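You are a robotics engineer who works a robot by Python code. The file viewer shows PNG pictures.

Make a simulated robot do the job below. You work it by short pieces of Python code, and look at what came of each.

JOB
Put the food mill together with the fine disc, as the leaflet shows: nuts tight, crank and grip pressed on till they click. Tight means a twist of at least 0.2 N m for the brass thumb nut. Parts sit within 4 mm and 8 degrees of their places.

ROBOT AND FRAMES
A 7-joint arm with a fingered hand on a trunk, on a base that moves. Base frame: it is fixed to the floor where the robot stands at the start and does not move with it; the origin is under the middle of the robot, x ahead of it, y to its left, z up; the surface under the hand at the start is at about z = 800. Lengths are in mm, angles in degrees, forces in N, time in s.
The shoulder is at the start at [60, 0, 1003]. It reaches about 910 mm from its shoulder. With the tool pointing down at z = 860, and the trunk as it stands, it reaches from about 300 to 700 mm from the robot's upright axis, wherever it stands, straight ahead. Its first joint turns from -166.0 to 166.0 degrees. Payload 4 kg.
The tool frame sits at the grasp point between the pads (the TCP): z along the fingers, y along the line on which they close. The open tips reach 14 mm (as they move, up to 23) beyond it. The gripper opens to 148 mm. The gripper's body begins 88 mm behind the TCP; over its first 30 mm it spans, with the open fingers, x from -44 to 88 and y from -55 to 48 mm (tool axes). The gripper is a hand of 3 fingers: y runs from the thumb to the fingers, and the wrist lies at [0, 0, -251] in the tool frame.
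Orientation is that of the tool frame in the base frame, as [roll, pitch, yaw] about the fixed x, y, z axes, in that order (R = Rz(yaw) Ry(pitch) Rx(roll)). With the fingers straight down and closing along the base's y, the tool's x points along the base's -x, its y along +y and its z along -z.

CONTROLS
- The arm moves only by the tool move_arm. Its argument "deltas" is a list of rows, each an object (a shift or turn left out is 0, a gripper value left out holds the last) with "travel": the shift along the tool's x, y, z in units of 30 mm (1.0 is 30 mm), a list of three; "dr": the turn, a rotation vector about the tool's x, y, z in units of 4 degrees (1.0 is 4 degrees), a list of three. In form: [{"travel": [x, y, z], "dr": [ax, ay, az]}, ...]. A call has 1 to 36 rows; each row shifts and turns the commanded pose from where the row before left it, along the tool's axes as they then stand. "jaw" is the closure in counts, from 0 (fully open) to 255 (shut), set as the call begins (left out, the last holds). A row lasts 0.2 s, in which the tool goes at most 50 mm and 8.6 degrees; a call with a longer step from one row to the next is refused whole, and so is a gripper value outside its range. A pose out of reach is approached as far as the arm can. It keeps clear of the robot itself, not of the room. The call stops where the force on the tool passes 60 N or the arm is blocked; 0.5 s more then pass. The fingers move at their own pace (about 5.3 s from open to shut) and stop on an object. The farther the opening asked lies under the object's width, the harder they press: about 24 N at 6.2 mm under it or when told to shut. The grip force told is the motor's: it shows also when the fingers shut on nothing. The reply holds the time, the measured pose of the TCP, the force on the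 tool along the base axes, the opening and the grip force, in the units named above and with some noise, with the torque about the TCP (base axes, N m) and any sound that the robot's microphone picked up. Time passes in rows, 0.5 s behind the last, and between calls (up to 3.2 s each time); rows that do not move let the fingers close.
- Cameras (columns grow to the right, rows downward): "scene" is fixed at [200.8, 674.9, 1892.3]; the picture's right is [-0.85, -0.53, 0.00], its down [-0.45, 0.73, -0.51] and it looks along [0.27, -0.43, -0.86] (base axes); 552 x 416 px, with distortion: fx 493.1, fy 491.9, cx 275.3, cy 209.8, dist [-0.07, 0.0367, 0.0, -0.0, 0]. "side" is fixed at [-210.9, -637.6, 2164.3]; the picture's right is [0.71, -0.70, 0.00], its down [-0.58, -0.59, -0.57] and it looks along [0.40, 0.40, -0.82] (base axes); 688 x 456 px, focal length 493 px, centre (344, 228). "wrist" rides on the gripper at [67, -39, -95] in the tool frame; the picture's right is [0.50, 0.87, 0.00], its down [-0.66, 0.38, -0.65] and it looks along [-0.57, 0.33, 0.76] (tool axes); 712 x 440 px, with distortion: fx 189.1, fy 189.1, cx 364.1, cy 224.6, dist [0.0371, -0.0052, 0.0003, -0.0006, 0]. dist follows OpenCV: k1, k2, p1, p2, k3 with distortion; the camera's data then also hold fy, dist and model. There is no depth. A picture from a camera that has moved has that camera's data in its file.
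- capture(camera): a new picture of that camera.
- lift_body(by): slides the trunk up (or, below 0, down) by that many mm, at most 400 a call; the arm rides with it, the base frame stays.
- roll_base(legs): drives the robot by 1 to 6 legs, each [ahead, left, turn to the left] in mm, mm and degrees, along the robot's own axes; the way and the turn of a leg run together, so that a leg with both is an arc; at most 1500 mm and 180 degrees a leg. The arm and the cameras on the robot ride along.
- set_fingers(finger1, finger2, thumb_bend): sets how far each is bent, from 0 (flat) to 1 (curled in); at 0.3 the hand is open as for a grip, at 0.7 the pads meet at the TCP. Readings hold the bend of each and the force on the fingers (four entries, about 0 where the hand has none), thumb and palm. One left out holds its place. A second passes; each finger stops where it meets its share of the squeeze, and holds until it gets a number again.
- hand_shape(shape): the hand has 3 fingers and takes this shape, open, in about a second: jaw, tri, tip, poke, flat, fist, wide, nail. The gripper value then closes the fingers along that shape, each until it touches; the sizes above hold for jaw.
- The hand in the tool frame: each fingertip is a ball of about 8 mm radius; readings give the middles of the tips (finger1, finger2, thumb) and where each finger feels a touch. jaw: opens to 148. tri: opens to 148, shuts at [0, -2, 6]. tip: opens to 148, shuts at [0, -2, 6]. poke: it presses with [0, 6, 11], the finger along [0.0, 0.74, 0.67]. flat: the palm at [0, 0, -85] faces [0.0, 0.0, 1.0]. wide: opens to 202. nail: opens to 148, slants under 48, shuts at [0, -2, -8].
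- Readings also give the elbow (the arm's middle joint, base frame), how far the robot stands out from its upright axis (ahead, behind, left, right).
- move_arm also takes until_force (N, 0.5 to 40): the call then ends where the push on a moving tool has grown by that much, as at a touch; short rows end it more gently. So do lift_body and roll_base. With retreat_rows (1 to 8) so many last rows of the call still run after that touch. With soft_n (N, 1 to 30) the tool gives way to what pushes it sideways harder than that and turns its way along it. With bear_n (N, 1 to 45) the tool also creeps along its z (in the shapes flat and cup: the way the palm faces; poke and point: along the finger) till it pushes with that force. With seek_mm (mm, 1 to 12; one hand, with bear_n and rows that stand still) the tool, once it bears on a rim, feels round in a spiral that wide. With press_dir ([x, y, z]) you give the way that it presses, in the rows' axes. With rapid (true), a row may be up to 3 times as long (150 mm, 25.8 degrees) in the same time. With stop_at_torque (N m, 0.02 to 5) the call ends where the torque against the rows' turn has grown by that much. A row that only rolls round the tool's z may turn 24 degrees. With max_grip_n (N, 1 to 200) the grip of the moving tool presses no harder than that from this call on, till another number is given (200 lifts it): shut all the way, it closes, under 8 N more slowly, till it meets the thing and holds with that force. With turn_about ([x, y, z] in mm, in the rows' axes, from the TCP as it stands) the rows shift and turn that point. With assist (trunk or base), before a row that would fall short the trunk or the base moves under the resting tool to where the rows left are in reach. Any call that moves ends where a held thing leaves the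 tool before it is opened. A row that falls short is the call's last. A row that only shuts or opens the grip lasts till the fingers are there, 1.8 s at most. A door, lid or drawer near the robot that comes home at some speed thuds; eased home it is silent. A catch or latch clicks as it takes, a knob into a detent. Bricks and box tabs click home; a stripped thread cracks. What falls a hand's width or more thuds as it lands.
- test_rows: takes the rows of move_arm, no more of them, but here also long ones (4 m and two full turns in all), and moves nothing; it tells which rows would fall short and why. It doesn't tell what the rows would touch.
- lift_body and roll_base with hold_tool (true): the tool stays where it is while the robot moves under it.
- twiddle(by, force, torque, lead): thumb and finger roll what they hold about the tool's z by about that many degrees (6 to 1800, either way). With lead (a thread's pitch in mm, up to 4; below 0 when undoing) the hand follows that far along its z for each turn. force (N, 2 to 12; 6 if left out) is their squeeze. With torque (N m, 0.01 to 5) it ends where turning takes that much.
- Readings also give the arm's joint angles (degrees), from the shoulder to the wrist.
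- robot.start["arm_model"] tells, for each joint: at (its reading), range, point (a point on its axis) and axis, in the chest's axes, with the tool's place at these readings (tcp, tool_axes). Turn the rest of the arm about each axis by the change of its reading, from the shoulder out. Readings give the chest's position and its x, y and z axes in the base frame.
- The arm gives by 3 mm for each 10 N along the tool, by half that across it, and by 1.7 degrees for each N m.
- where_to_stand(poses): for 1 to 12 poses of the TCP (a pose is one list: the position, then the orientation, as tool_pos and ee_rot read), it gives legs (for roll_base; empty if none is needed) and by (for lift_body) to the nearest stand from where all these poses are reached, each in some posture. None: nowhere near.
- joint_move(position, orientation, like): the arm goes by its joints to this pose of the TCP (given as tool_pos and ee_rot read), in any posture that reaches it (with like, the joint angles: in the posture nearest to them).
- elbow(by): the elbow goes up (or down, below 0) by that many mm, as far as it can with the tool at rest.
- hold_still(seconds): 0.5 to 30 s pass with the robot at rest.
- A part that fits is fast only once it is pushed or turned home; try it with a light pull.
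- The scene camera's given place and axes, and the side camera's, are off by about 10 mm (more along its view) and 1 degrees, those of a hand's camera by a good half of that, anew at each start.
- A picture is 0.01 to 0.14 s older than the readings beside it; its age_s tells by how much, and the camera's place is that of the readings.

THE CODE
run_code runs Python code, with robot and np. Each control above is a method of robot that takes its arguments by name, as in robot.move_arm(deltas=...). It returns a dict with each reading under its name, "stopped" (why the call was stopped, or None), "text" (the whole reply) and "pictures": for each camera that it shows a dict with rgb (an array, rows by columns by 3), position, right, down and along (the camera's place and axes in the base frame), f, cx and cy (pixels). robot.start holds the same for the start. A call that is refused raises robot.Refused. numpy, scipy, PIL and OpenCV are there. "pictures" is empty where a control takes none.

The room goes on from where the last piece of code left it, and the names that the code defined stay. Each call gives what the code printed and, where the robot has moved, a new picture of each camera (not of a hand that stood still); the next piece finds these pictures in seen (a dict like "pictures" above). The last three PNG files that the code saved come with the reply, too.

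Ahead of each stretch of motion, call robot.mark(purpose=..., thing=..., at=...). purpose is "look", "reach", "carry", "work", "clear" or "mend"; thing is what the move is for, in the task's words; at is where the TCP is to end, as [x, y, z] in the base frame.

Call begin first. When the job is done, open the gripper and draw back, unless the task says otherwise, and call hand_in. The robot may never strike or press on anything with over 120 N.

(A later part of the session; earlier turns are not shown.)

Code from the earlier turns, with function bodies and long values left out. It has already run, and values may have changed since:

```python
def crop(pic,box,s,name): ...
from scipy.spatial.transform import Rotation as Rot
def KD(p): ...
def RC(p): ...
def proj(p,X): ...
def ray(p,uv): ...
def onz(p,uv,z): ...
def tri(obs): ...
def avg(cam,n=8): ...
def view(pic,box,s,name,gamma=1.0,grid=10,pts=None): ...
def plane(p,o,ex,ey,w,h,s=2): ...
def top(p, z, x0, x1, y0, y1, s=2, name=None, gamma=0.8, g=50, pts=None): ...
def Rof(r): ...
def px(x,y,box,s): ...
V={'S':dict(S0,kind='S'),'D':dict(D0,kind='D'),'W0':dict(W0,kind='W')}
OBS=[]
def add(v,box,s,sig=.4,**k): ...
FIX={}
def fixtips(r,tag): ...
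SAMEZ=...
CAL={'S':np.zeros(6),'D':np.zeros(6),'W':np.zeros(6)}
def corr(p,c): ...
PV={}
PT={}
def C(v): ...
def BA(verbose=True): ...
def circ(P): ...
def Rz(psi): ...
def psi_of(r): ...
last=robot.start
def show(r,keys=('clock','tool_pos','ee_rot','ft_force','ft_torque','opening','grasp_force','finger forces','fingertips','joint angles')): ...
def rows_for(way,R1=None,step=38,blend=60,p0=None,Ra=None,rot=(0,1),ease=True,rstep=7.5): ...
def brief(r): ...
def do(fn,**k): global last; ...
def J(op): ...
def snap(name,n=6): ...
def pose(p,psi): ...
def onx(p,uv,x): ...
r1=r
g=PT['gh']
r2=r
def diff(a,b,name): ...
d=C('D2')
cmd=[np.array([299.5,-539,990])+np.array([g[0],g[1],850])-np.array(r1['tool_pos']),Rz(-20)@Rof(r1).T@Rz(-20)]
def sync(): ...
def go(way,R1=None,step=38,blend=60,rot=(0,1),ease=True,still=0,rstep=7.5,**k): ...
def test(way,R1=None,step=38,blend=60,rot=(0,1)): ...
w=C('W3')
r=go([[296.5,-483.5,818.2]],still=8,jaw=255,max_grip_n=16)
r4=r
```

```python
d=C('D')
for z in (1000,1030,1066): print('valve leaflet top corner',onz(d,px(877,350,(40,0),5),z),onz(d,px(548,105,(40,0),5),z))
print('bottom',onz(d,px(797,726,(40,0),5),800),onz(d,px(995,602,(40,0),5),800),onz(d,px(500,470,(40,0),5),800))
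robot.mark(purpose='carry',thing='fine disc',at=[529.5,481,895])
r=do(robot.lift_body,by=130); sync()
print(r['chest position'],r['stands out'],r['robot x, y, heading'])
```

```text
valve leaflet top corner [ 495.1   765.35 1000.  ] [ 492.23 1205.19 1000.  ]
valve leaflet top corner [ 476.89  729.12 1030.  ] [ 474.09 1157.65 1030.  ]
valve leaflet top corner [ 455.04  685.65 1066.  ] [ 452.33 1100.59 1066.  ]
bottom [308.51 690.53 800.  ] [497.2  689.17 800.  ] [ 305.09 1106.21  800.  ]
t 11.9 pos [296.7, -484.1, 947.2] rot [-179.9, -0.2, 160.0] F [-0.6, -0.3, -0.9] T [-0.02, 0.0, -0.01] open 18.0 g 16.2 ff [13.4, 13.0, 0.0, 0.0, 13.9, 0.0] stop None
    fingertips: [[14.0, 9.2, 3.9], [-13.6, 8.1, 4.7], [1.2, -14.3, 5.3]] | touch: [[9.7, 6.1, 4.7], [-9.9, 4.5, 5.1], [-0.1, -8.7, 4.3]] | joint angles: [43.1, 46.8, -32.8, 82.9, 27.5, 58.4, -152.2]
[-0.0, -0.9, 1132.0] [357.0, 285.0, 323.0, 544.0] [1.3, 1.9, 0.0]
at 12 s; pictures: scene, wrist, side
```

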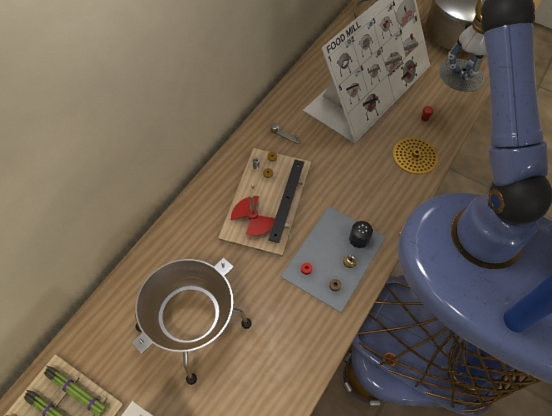

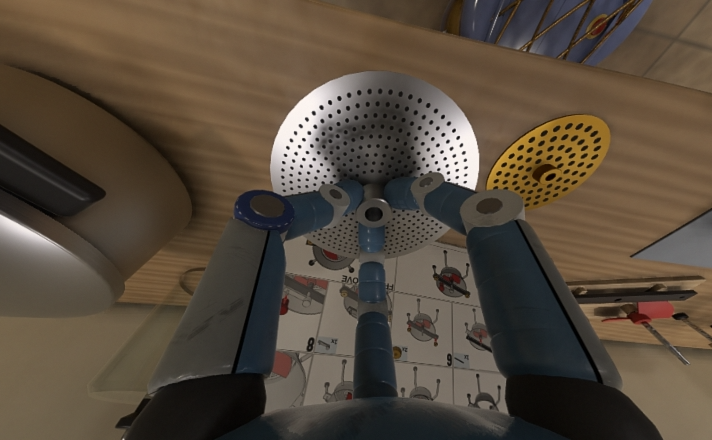

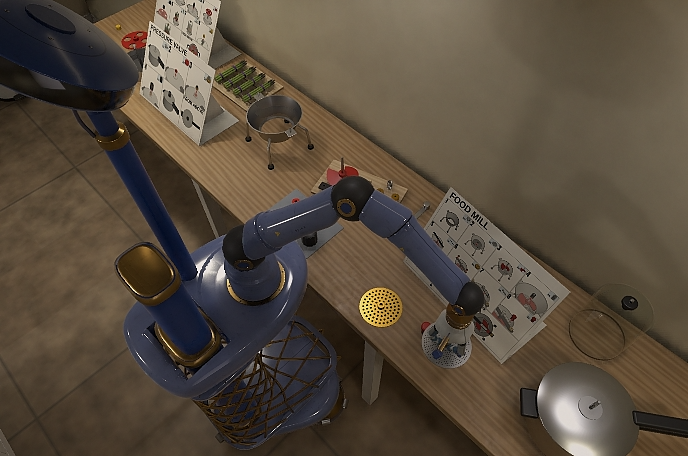

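```python
r=do(robot.roll_base,legs=[[0,230,0]]); sync()
print(r['chest position'],r['chest axes'],r['stands out'],r['robot x, y, heading'])
test([[440,-60,1020],[510,220,1040],[529.5,481,1030]],Rz(0),step=42,blend=150)
```

```text
t 13.9 pos [298.6, -250.2, 947.4] rot [-179.9, -0.1, 160.3] F [-0.4, -0.7, -0.1] T [0.02, 0.02, 0.0] open 17.9 g 15.9 ff [13.3, 12.8, 0.0, 0.0, 14.5, 0.0] stop None
    fingertips: [[14.0, 9.2, 3.9], [-13.6, 8.1, 4.7], [1.2, -14.3, 5.3]] | touch: [[9.9, 6.5, 4.7], [-10.1, 5.0, 5.1], [0.4, -8.9, 5.4]] | joint angles: [43.1, 46.8, -32.9, 82.9, 27.5, 58.4, -152.2]
[-0.1, 233.4, 1131.9] [[1.0, 0.0045, -0.0001], [-0.0045, 1.0, 0.0007], [0.0001, -0.0007, 1.0]] [357.0, 285.0, 322.0, 545.0] [-0.9, 234.7, 0.3]
21 every row is in reach
fingertips at the last pose, as now bent (base frame): [[515.0, 490.0, 1025.0], [543.0, 489.0, 1025.0], [529.0, 467.0, 1025.0]]
at 14 s; pictures: scene, wrist, side
```

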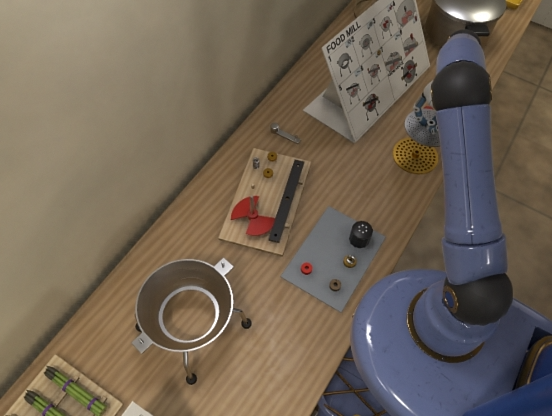

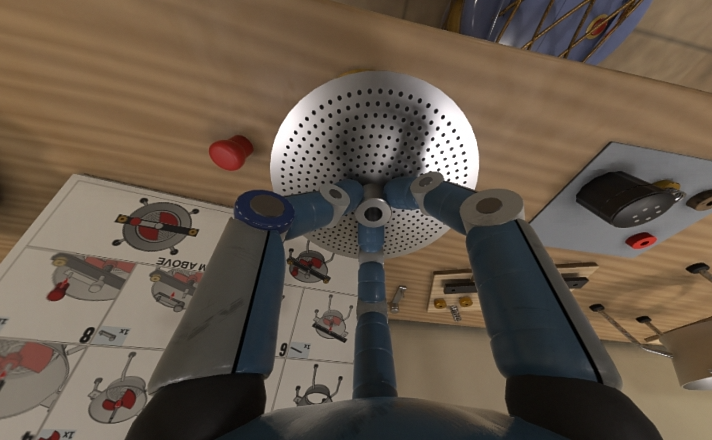

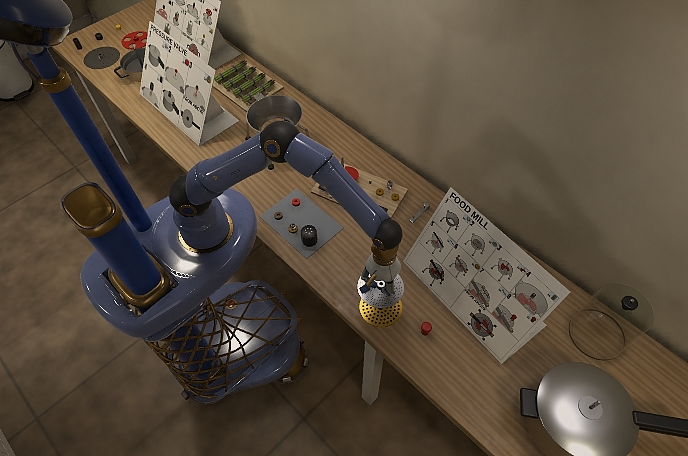

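```python
snap('W5')
LM=lambda:[PT[n] for n in PT if n not in FIX]
view(V['W5'],(0,100,712,340),2.2,'b.png',.7,50,pts=proj(C('W5'),LM()))
r=go([[420,-60,1010],[510,220,1020],[529.5,481,1005]],Rz(0),step=42,blend=150)
snap('W6'); r6=r
th=np.radians(np.arange(0,360,10))
ring=lambda c,r,z:np.c_[c[0]+r*np.cos(th),c[1]+r*np.sin(th),np.full(len(th),z)]
view(V['W6'],(0,0,712,440),2.2,'a.png',.8,50,pts=proj(C('W6'),np.r_[LM(),ring([529.5,481],98.5,947.5)]))
```

```text
t 18.5 pos [528.6, 481.3, 1004.3] rot [-179.9, 0.0, 179.7] F [-1.1, 0.6, -1.6] T [0.05, -0.01, -0.03] open 18.2 g 15.7 ff [13.4, 13.1, 0.1, 0.0, 15.1, 0.1] stop None
    fingertips: [[14.0, 9.2, 3.9], [-13.6, 8.1, 4.7], [1.2, -14.3, 5.3]] | touch: [[10.3, 6.4, 5.0], [-10.0, 4.5, 5.1], [0.0, -8.9, 4.9]] | joint angles: [-41.6, 38.1, -21.3, 82.7, 14.6, 61.9, -72.0] | joints allow a turn about the tool's z of: [270.0, -140.0]
at 18 s; pictures: scene, wrist, side, b.png, a.png
```

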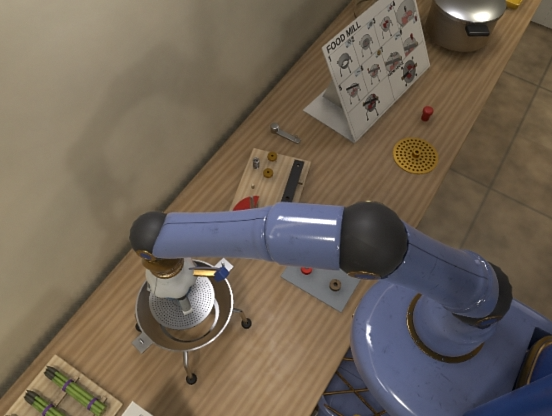

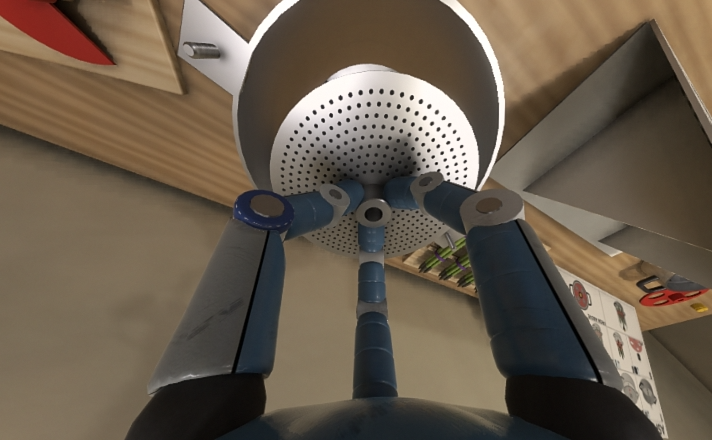

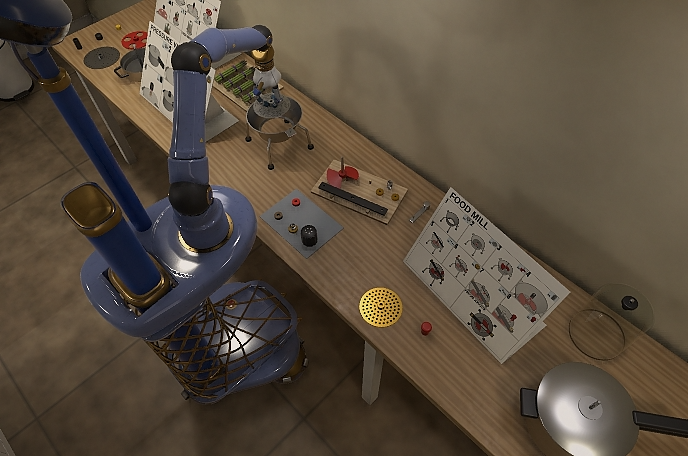

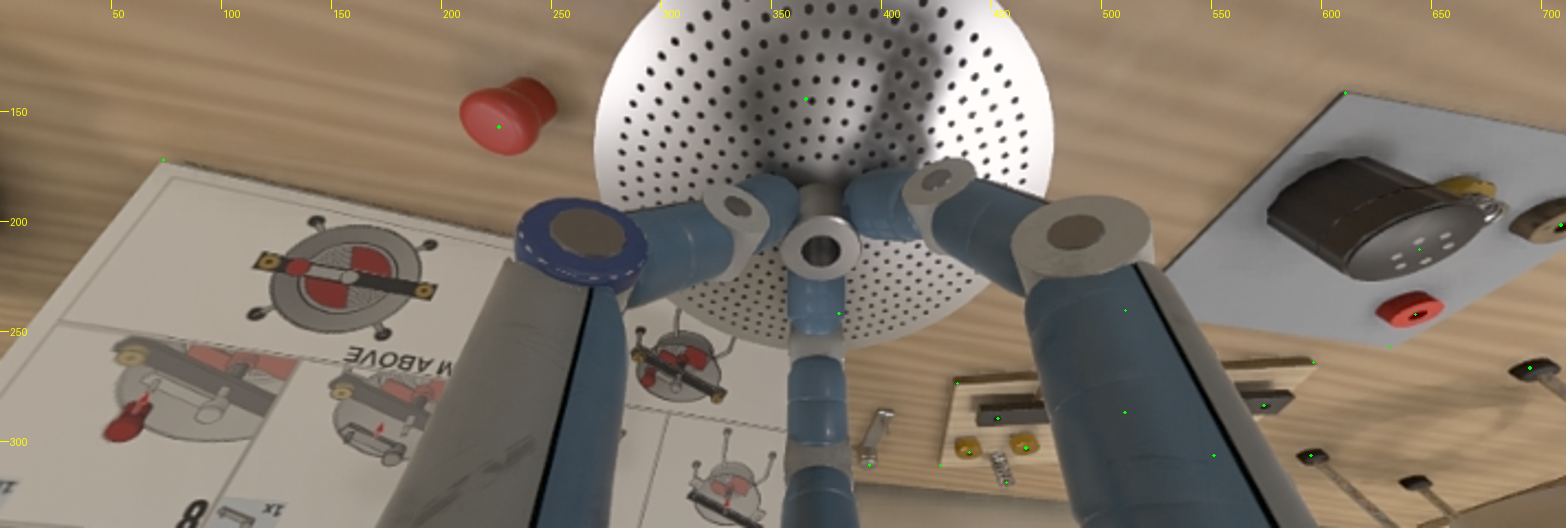

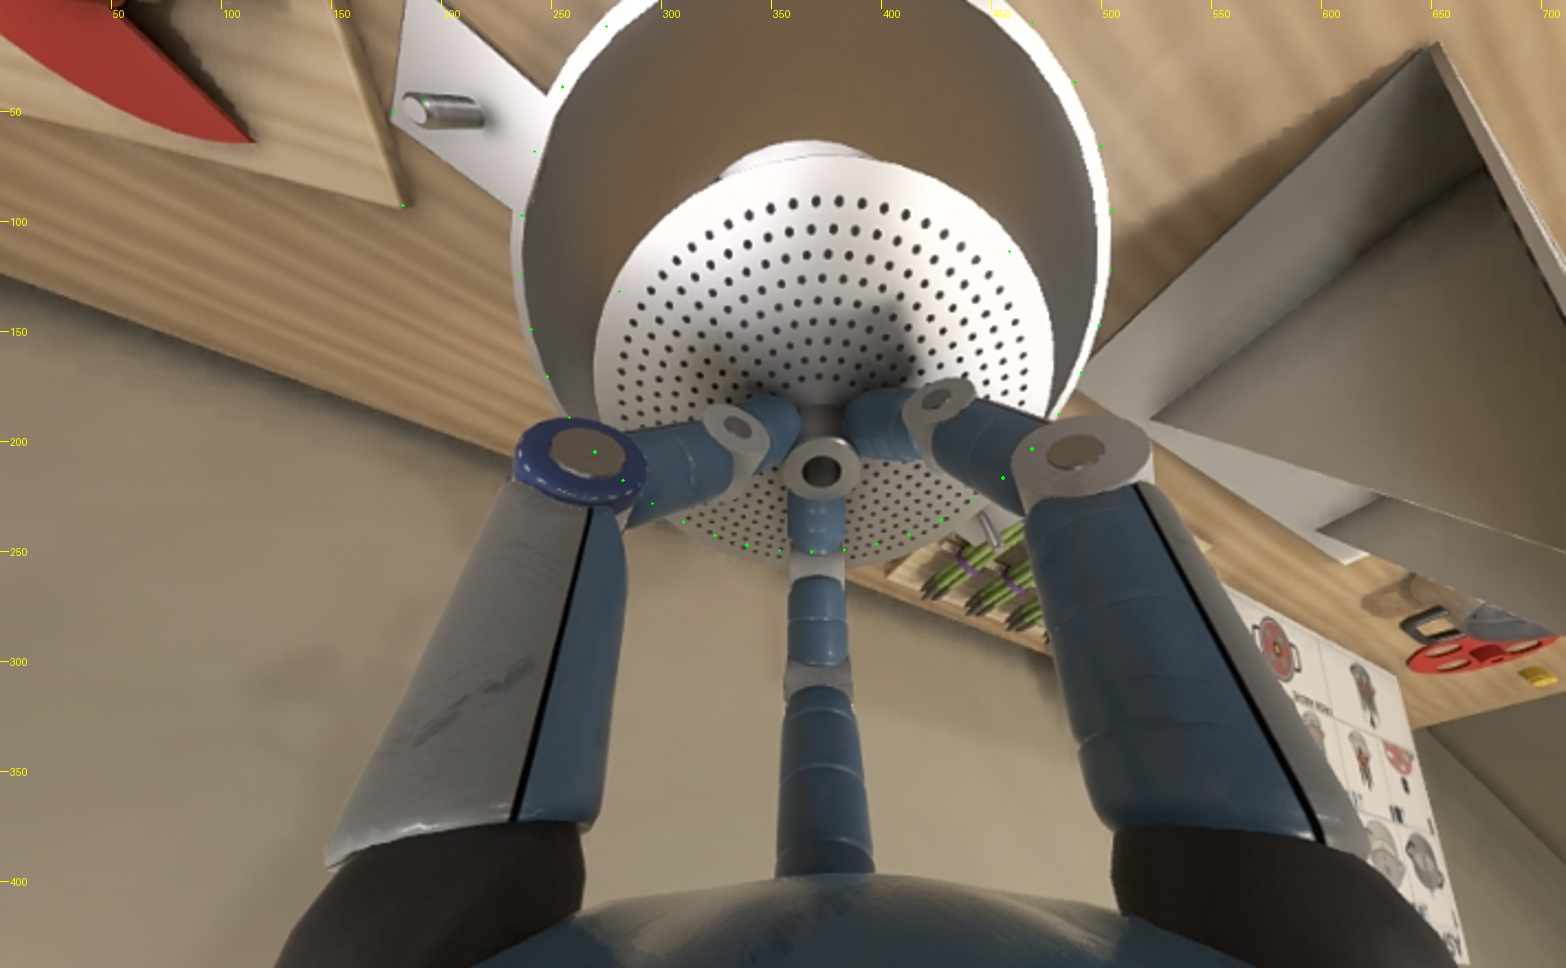

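```python
add('W5',(0,100),2.2,.8,lf1=(166,162),mA=(1344,92),cap=(1423,251),red=(1416,315),nut1=(968,453),nut2=(1025,450),h1=(997,419),bB=(1315,363))
add('W6',(0,0),2.2,.8,st1=(414,108),e1a=(390,120),bC=(404,208),st2=(997,545))
add('S',(120,245),8,st2=(162,755),e2a=(92,782),e2b=(171,872))
add('W3',(240,80),5,.5,gh2=(661,674)); add('W4',(240,60),4.5,.5,gh2=(602,692))
c,_,_=circ([[10.1,6.3],[-10,4.7],[0,-8.85]]);print(c)
FIX['gh2']=(np.array(r4['tool_pos'])+Rof(r4)@[c[0],c[1],-1.5],np.array([.4,.4,2]))
SAMEZ+= [['st1','st2']]; SAMEZ[4].append('gh2'); ZP={'mA':(801.5,2)}
BA(['gh','gh2','grip','st1','st2','mA','e1a','shaft','spr','nut1','nut2','h1','h2','h3','bA'])
def L(v): return corr(V[v],CAL['W'])
def intool(v,r):
    p=dict(L(v));R=Rof(r);p['position']=R.T@(p['position']-np.array(r['tool_pos']))
    for k in('right','down','along'):p[k]=R.T@p[k]
    return p
w=L('W6');print(PV['W6'])
print('rim in',circ([onz(w,px(x,y,(0,0),2.2),PT['e1a'][2]) for x,y in [(523,255),(1097,245),(660,0),(968,0),(1047,418),(570,417)]]))
t=intool('W4',r4)
for z in (13,14,15,16): print(z,circ([onz(t,px(x,y,(240,60),4.5),z) for x,y in [(622,43),(135,480),(1076,450),(530,886),(670,888)]]))
```

```text
[0.34 1.87]
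cost 520.4808978975537 153
S [ -0.65  -6.3  -20.91   0.02  -0.43   1.1 ] [2.93 3.09 2.26 0.15 0.14 0.1 ]
D [-0.46  0.54 -2.3   0.57  0.43 -0.62] [4.13 4.6  2.19 0.17 0.15 0.09]
W [-3.45  5.88  9.36  0.03  0.25 -0.28] [0.51 0.71 1.08 0.14 0.12 0.08]
bA [537.2 -65.2 808.1] [1.1 1.1 1.4] S:0.2 D:0.1 W0:0.1
nut1 [633.3 -14.9 823.3] [1.2 1.1 1.5] S:0.1 D:0.1 W0:0.0 W5:0.6
nut2 [612.5  38.3 823.3] [1.2 1.1 1.5] S:0.1 D:0.1 W0:0.1 W5:0.9
h1 [555.3 -23.6 828.9] [1.1 1.  1.4] S:0.6 D:0.2 W0:0.2 W5:0.5
h2 [523.7  83.2 829. ] [1.1 1.1 1.4] S:0.4 D:0.3 W0:0.1
h3 [490.8 190.7 828.9] [1.1 1.1 1.4] S:0.1 D:0.3 W0:0.2
mA [425.4  29.7 802.9] [1.1 1.  1.3] S:0.5 D:0.4 W0:0.4 W5:139.8
shaft [568.9 176.5 920.3] [1.1 1.1 1.7] S:0.1 D:0.4 W0:0.2
spr [655.1  31.6 840.7] [1.4 1.2 2.1] S:0.3 D:0.1 W0:0.5
e1a [522.9 352.2 947.7] [0.9 0.9 1.3] W0:0.2 S:0.3 D1:0.2 W6:0.1
st1 [511.  369.1 967.3] [0.8 0.9 1.3] W0:0.0 S:0.2 W6:0.2
gh [ 298.7 -537.4  819. ] [0.9 0.8 1.1] S:0.1 D:0.3 W1:0.1
grip [ 336.7 -398.1  837.9] [1.  1.  1.5] S:0.1 D:0.5 W1:0.3
st2 [549.9 589.2 967.3] [1.1 1.1 1.3] W6:0.2 S:0.1
gh2 [ 296.6 -482.5  819. ] [0.4 0.4 1.1] W3:0.6 W4:0.4
[ 0.02 -0.01 -0.04 -0.    0.01  0.  ]
rim in (array([530.21, 480.43]), np.float64(96.63), np.float64(0.1))
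13 (array([2.57, 0.64]), np.float64(62.4), np.float64(0.47))
14 (array([2.05, 1.  ]), np.float64(63.0), np.float64(0.47))
15 (array([1.53, 1.36]), np.float64(63.59), np.float64(0.47))
16 (array([1.  , 1.71]), np.float64(64.19), np.float64(0.48))
at 18 s; pictures: none, as the robot has not moved
```

```python
OBS[:]=[o for o in OBS if not(o[0]=='W5' and o[1]=='mA')]; add('W5',(0,100),2.2,.8,mD=(1344,92))
BA(['gh2','st1','st2','mA','shaft'])
r=go([[531,478.3,912]],Rz(0),step=22)
snap('W7'); r7=r
view(V['W7'],(150,0,600,330),3.2,'a.png',.9,50,pts=proj(L('W7'),np.r_[ring([530.3,480],66,878),ring([530.3,480],96.6,947.7)]))
```

```text
cost 32.99305367395476 153
S [ -0.37  -6.28 -21.04   0.02  -0.42   1.1 ] [2.92 3.07 2.23 0.15 0.14 0.1 ]
D [-1.01  0.76 -2.24  0.56  0.4  -0.6 ] [4.13 4.59 2.18 0.17 0.15 0.09]
W [-3.38  5.93  9.24  0.02  0.27 -0.26] [0.5  0.7  1.06 0.13 0.11 0.08]
mA [426.1  28.8 802.6] [1.1 1.  1.2] S:0.4 D:0.1 W0:0.3
shaft [568.9 176.2 920.3] [1.1 1.1 1.7] S:0.1 D:0.4 W0:0.2
st1 [511.  368.9 967.2] [0.8 0.8 1.3] W0:0.0 S:0.2 W6:0.2
st2 [549.8 589.1 967.2] [1.1 1.1 1.3] W6:0.1 S:0.1
gh2 [ 296.5 -482.5  819.1] [0.4 0.4 1.1] W3:0.5 W4:0.4
t 20.4 pos [530.1, 477.9, 911.1] rot [179.9, 0.1, 179.9] F [0.9, 0.7, -1.1] T [0.01, -0.02, 0.0] open 18.1 g 16.0 ff [13.5, 13.6, 0.1, 0.1, 15.1, 0.0] stop None
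    fingertips: [[14.0, 9.2, 3.9], [-13.6, 8.1, 4.7], [1.2, -14.3, 5.3]] | touch: [[10.2, 6.0, 4.8], [-10.4, 4.9, 4.7], [0.0, -9.0, 5.7]] | joint angles: [-40.1, 46.0, -19.4, 86.6, 18.2, 50.4, -75.1] | joints allow a turn about the tool's z of: [270.0, -150.0]
at 20 s; pictures: scene, wrist, side, a.png
```

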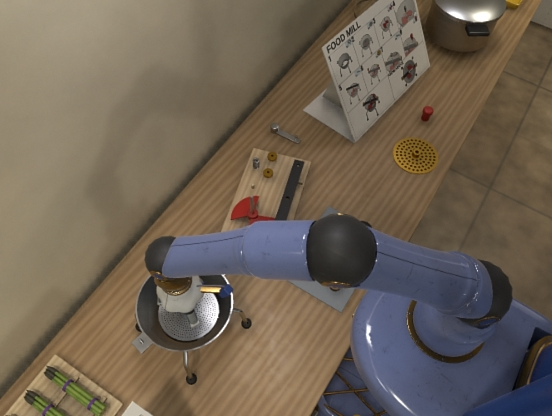

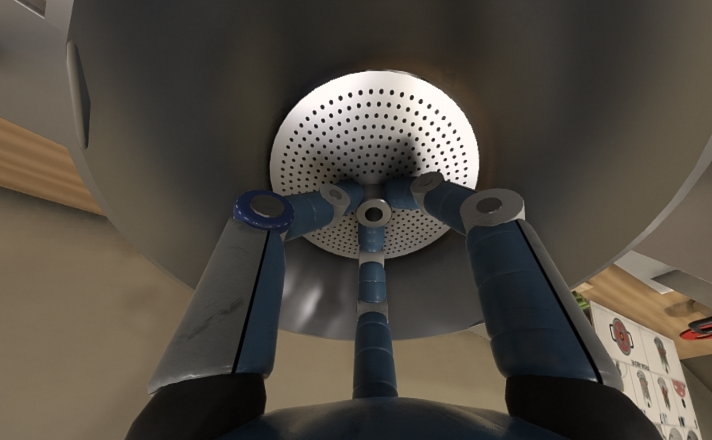

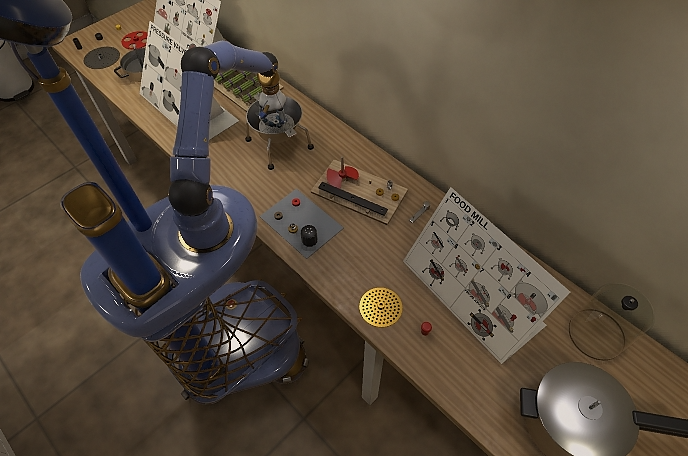

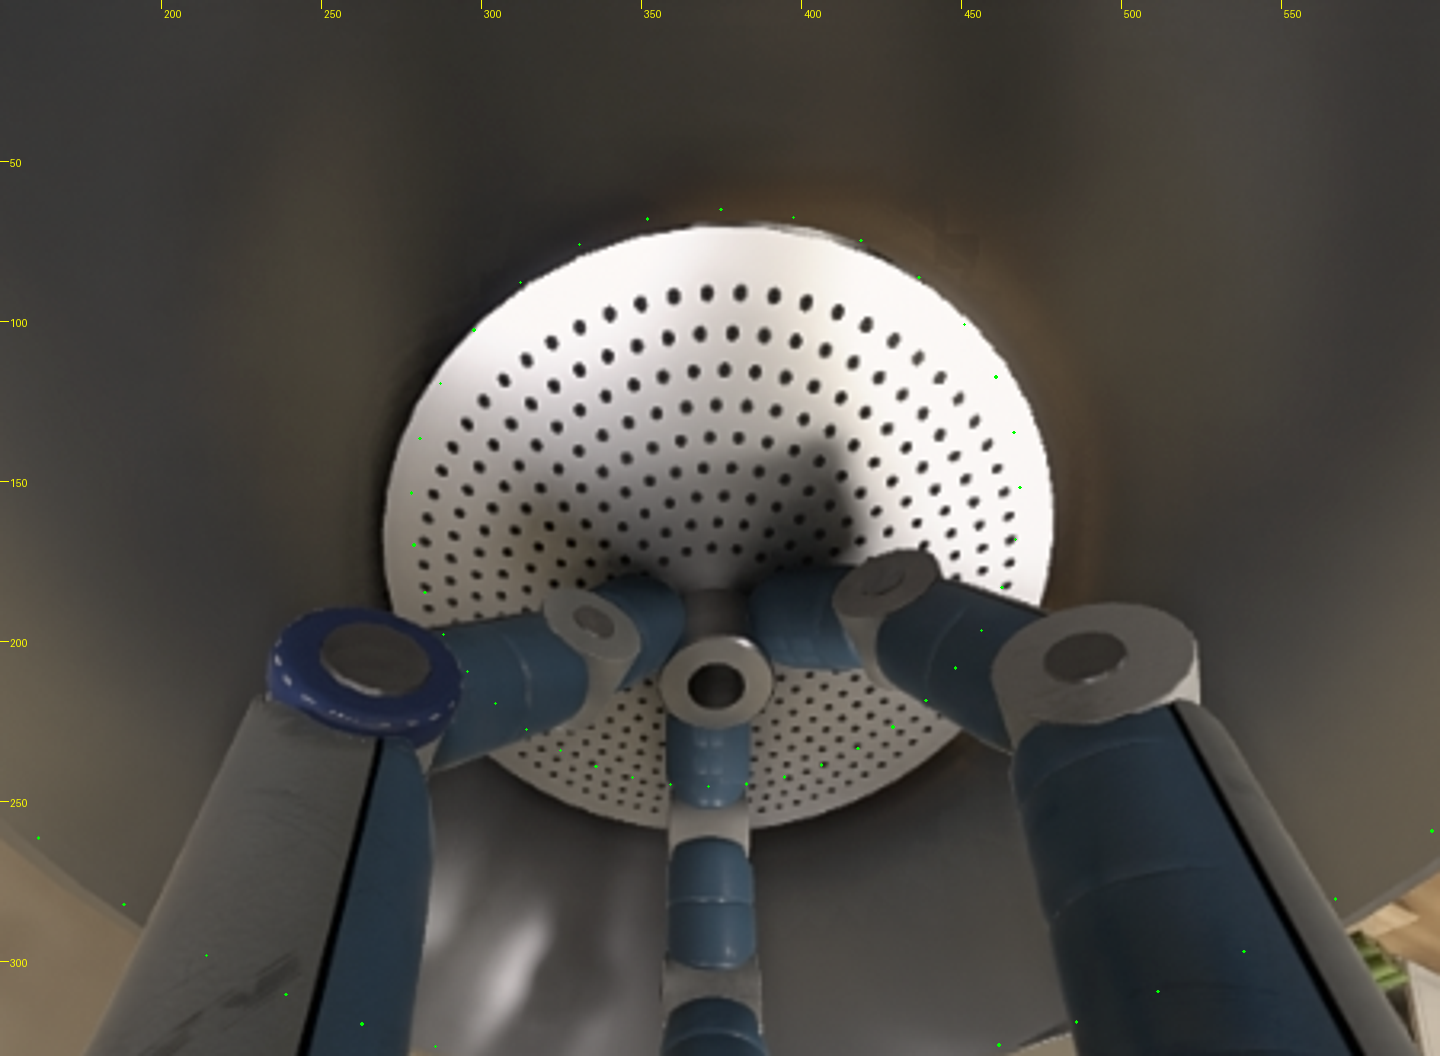

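```python
r=go([[531.3,478.5,888]],step=2.5,ease=False,until_force=4)
snap('W8'); r8=r
view(V['W8'],(150,0,600,330),3.2,'a.png',.7,50,pts=proj(L('W8'),np.r_[ring([530.3,480],66,878),ring([530.3,480],96.6,947.7)]))
```

```text
t 22.6 pos [530.1, 477.4, 895.7] rot [179.9, 0.1, 179.9] F [0.7, 0.9, 1.1] T [-0.02, 0.02, 0.02] open 18.7 g 16.4 ff [13.7, 14.4, 0.1, 0.0, 17.1, 0.0] stop stopped in row 9: the force on the tool changed by as much as was asked; the commanded pose now lies on the row's line, as far along as the tool got
    fingertips: [[14.0, 9.2, 3.9], [-13.6, 8.1, 4.7], [1.2, -14.3, 5.3]] | touch: [[10.5, 6.7, 4.9], [-8.8, 4.5, 5.2], [-0.4, -10.5, 5.9]] | joint angles: [-39.6, 47.5, -18.7, 86.7, 18.4, 48.7, -75.2] | joints allow a turn about the tool's z of: [270.0, -150.0] | stopped in row 9: the force on the tool changed by as much as was asked; the commanded pose now lies on the row's line, as far along as the tool got
at 23 s; pictures: scene, wrist, side, a.png
```

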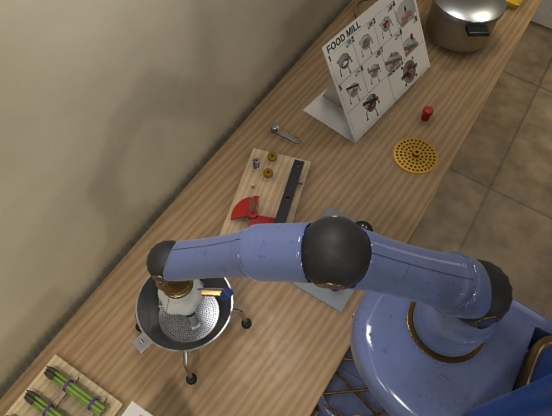

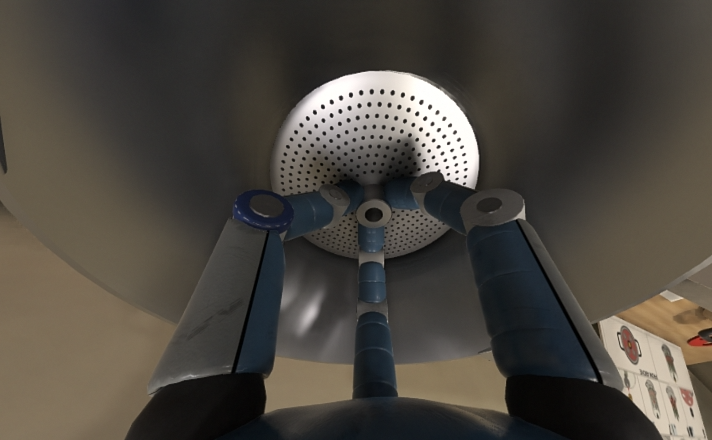

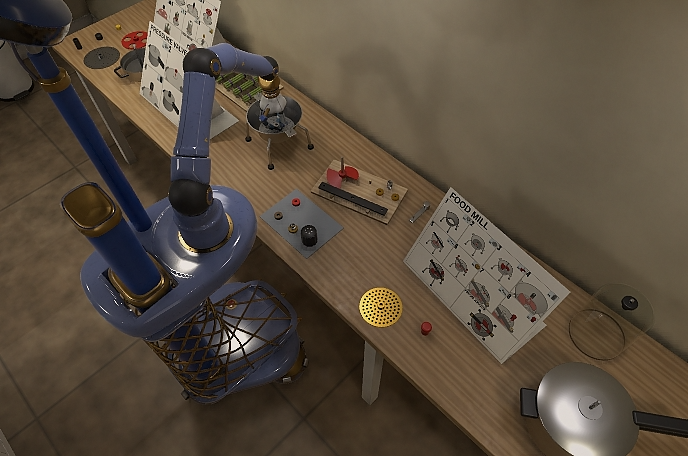

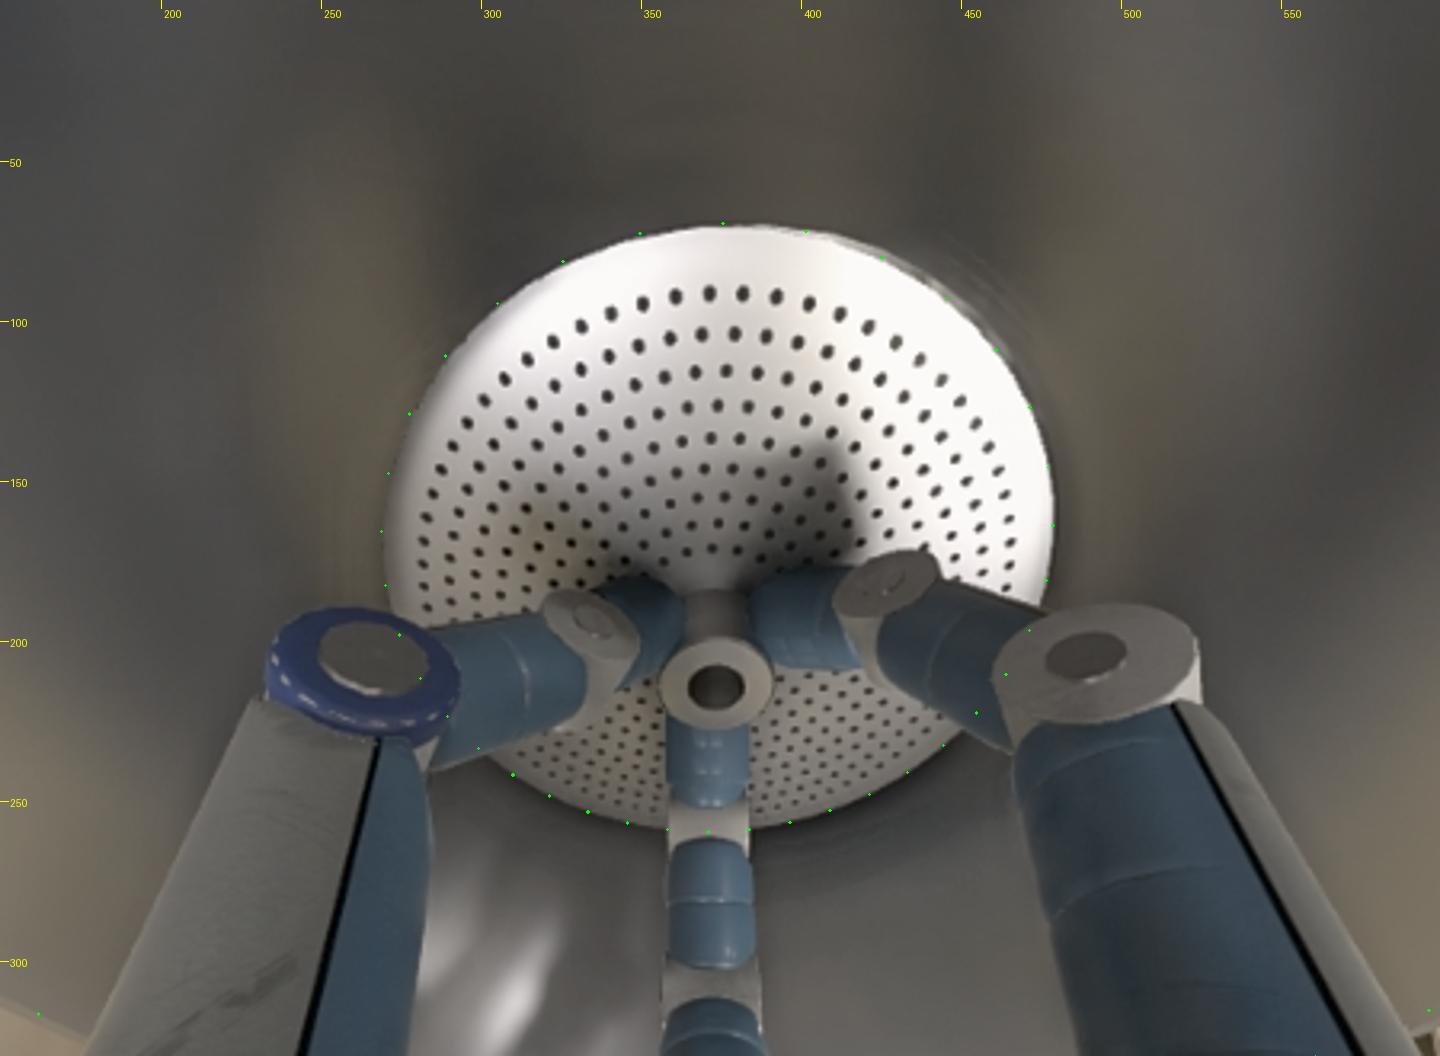

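```python
robot.mark(purpose='clear',thing='fine disc',at=[530,478,990])
r=do(robot.move_arm,deltas=[{}]*2,jaw=J(40))
r=go([[530.5,478,992]],Rz(0),step=30)
snap('W9'); r9=r
view(V['W9'],(130,0,580,300),3.2,'b.png',.9,50,pts=proj(L('W9'),np.r_[LM(),ring([530.3,480],65,880),ring([530.3,480],96.6,947.7),[[530.3,480,897]]]))
robot.mark(purpose='reach',thing='blade with shaft',at=[569,176,885])
r=go([[535,440,1005],[569,200,1000],[569,176,965]],Rz(40),step=40,blend=60)
snap('W10'); r10=r; V['S3']=dict(avg('scene'),kind='S')
view(V['W10'],(0,0,712,440),2.2,'a.png',.8,50,pts=proj(L('W10'),LM()))
view(V['S3'],(120,245,270,395),7,'c.png',0.8)
```

```text
t 24.3 pos [530.5, 479.9, 895.5] rot [179.9, 0.1, 180.0] F [0.3, 1.6, -0.4] T [0.01, -0.01, 0.01] open 36.5 g 0.0 ff [6.8, 6.8, 0.0, 0.0, 3.6, 0.0] stop None
    mean force: [0.46, 0.04, 1.36] | fingertips: [[13.9, 8.7, 1.3], [-14.5, 8.3, 1.0], [0.0, -17.8, 0.8]] | touch: [[9.9, 5.8, 1.3], [-9.9, 4.4, 1.2], [-0.1, -11.1, 1.2]] | joint angles: [-39.6, 47.6, -18.6, 86.7, 18.4, 48.6, -75.2] | joints allow a turn about the tool's z of: [270.0, -150.0]
t 25.9 pos [529.7, 480.1, 990.9] rot [-179.9, -0.2, -179.7] F [-0.3, -0.1, -0.7] T [0.01, -0.01, -0.03] open 40.8 g 0.0 ff [0.0, 0.1, 0.0, 0.1, 0.1, 0.1] stop None
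    fingertips: [[25.1, 15.0, 6.2], [-24.9, 13.9, 6.1], [0.4, -27.9, 5.7]] | joint angles: [-40.5, 39.3, -19.9, 82.7, 14.2, 60.7, -72.3] | joints allow a turn about the tool's z of: [270.0, -140.0]
t 28.4 pos [570.2, 177.9, 966.4] rot [180.0, -0.3, -139.9] F [0.5, 0.4, 0.0] T [0.02, -0.04, 0.02] open 40.8 g 0.1 ff [0.0, 0.0, 0.0, 0.1, 0.1, 0.0] stop None
    fingertips: [[25.1, 15.0, 6.2], [-24.9, 13.9, 6.1], [0.4, -27.9, 5.7]] | joint angles: [-3.6, 37.8, -14.5, 89.0, 10.6, 54.7, -143.9] | joints allow a turn about the tool's z of: [350.0, -70.0]
at 28 s; pictures: scene, wrist, side, b.png, a.png, c.png
```

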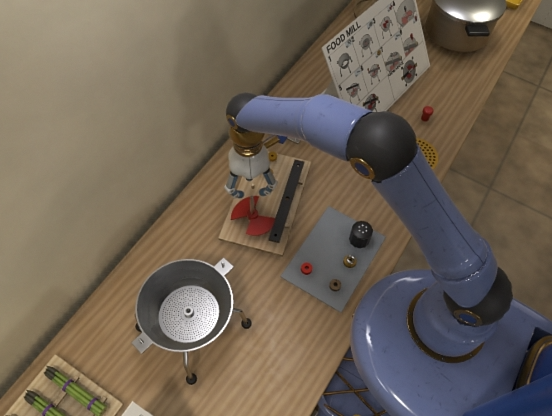

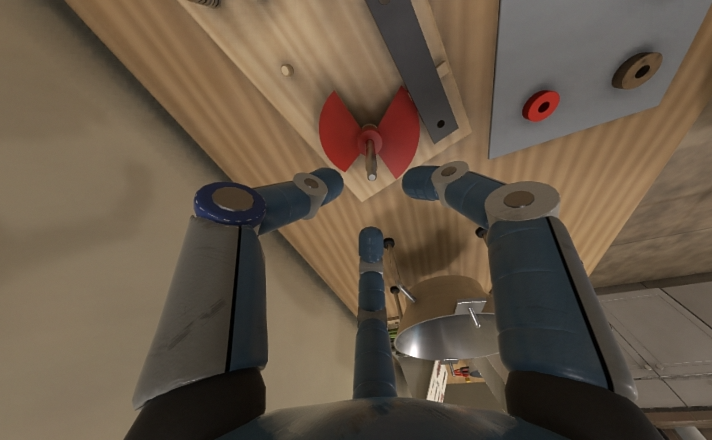

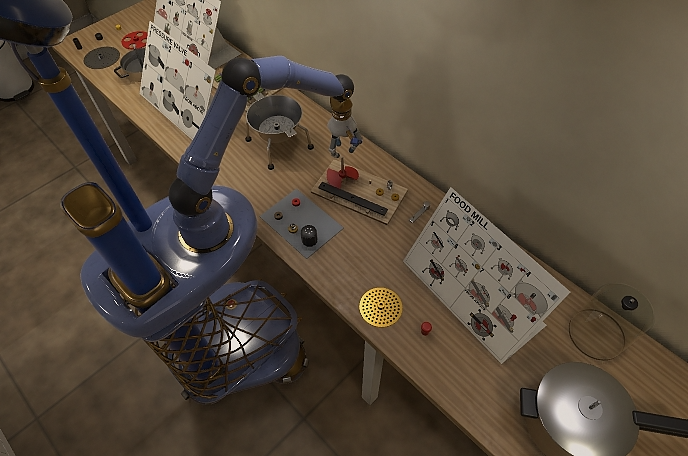

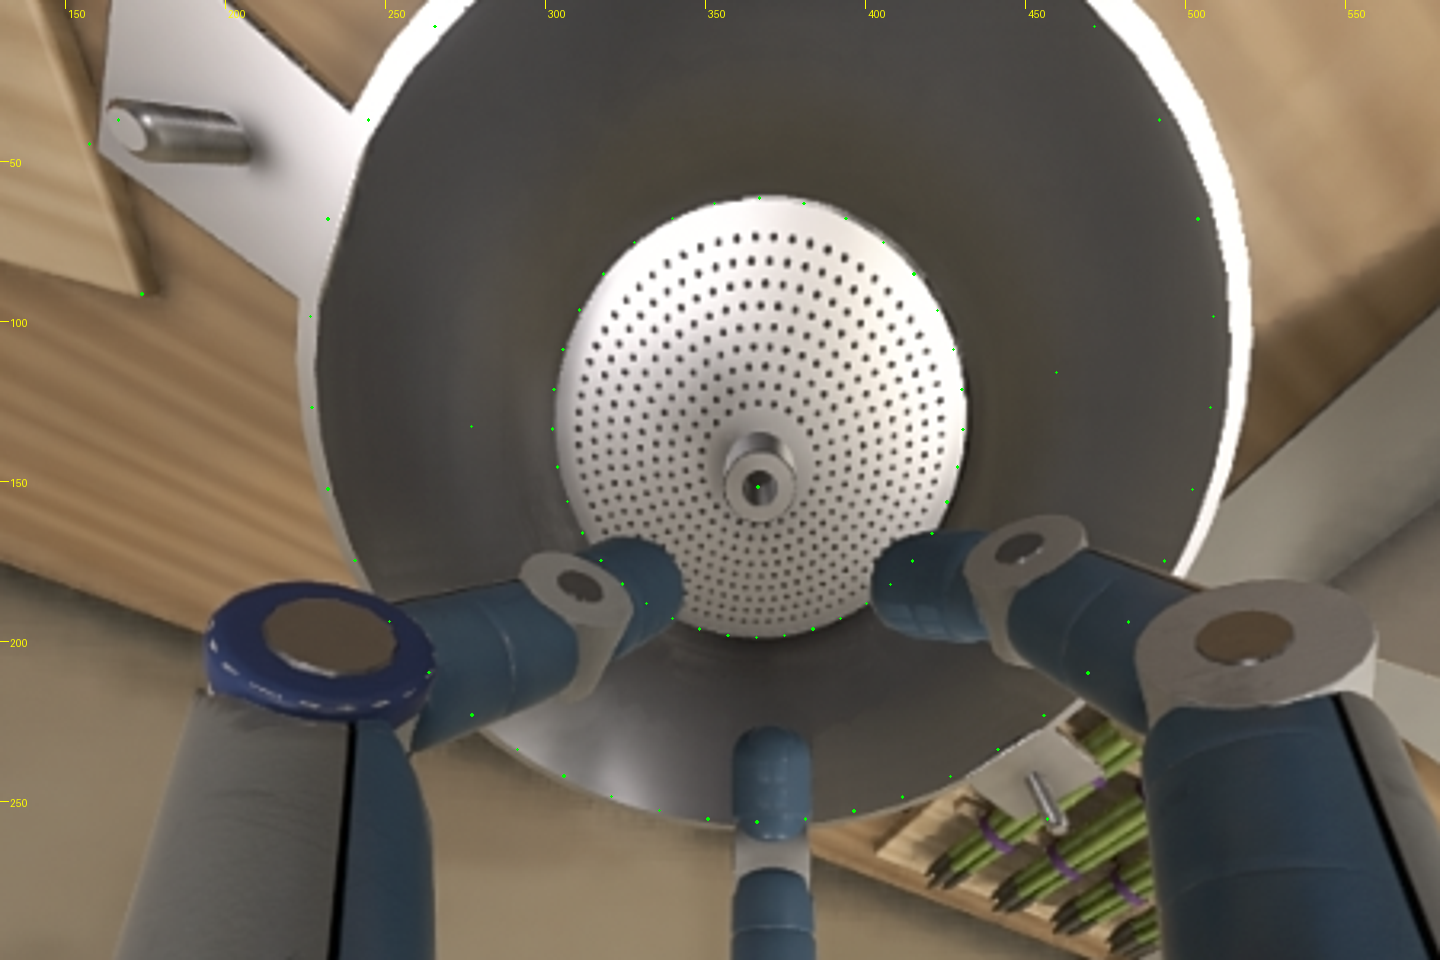

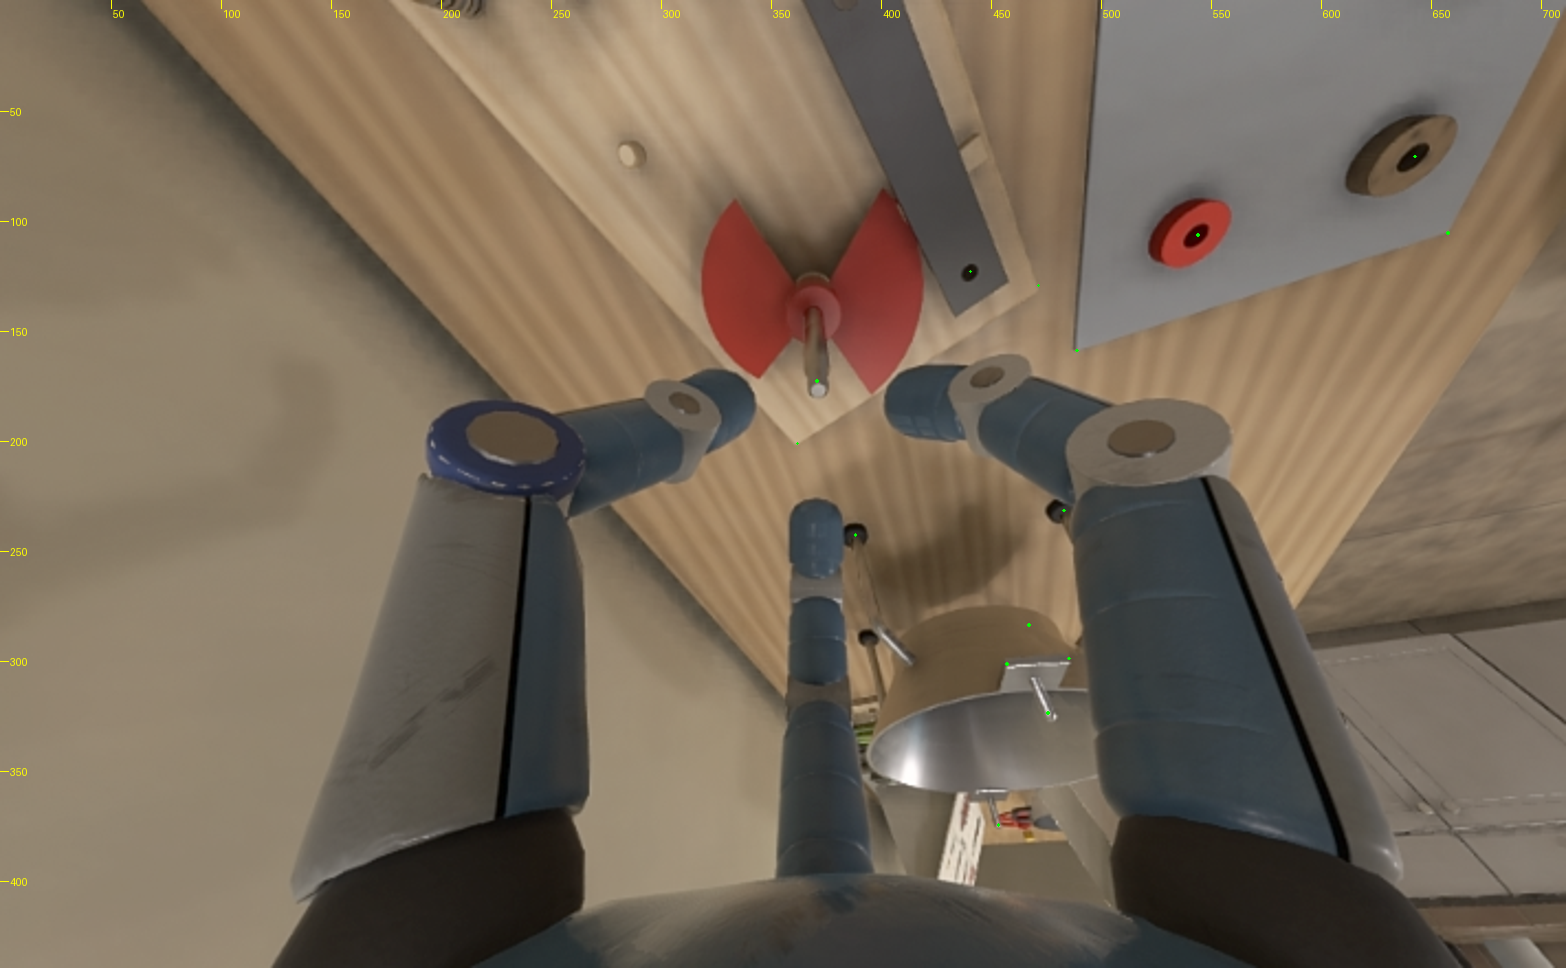

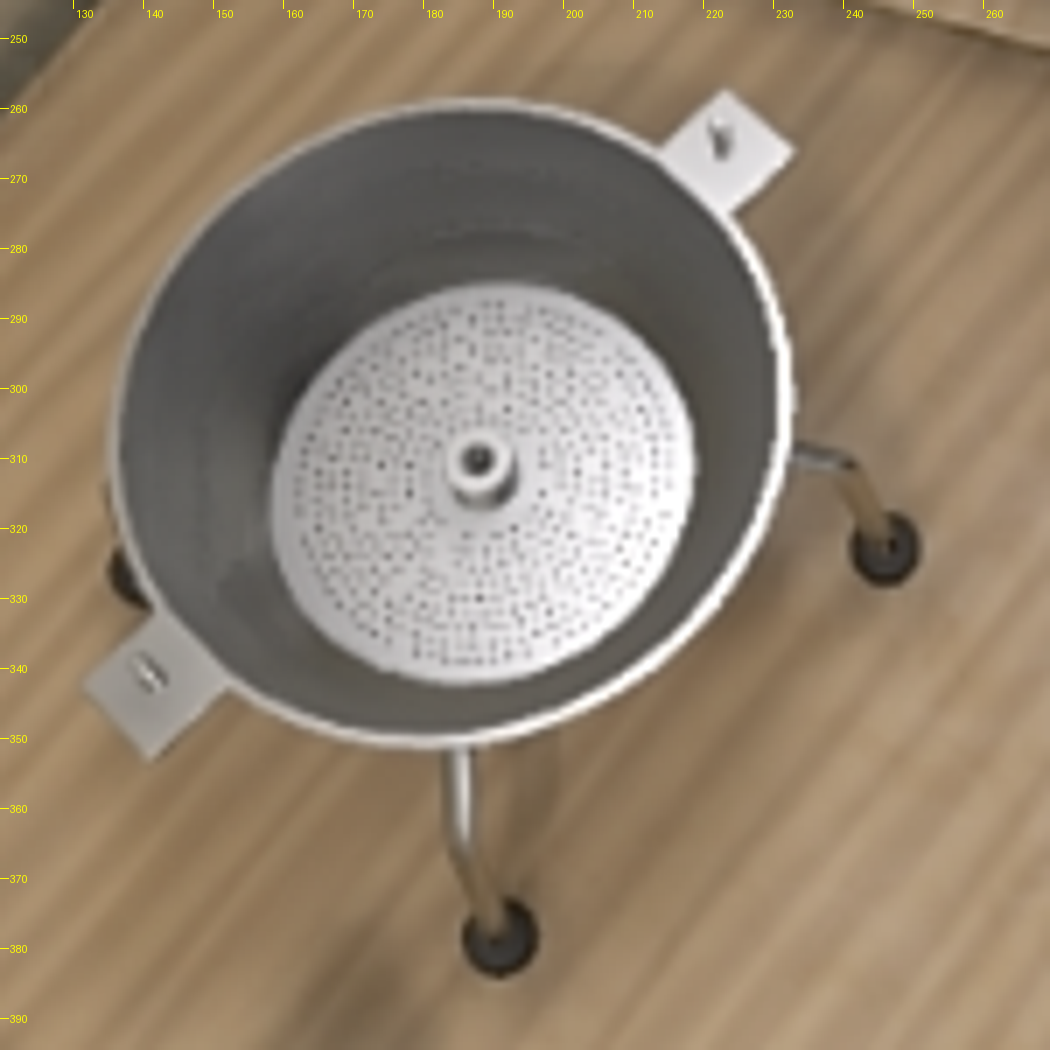

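```python
add('W9',(130,0),3.2,.7,st1=(124,127),e1a=(99,148),bC=(148,294),st2=(1057,825),hub=(760,487))
add('S3',(120,245),7,hub=(478,460))
add('W10',(0,0),2.2,.7,h3=(969,272),mB=(1076,351),mC=(1449,234),red=(1195,236),brn=(1413,157),bC=(795,444),bB=(1037,290),st1=(1051,716),e1a=(1006,665),e1b=(1069,661))
view(V['W10'],(305,70,470,205),9,'a.png',.8)
view(V['W5'],(370,250,620,340),6,'b.png',.8)
view(V['W1'],(640,240,712,350),10,'c.png',.8)
```

```text
at 28 s; pictures: a.png, b.png, c.png
```

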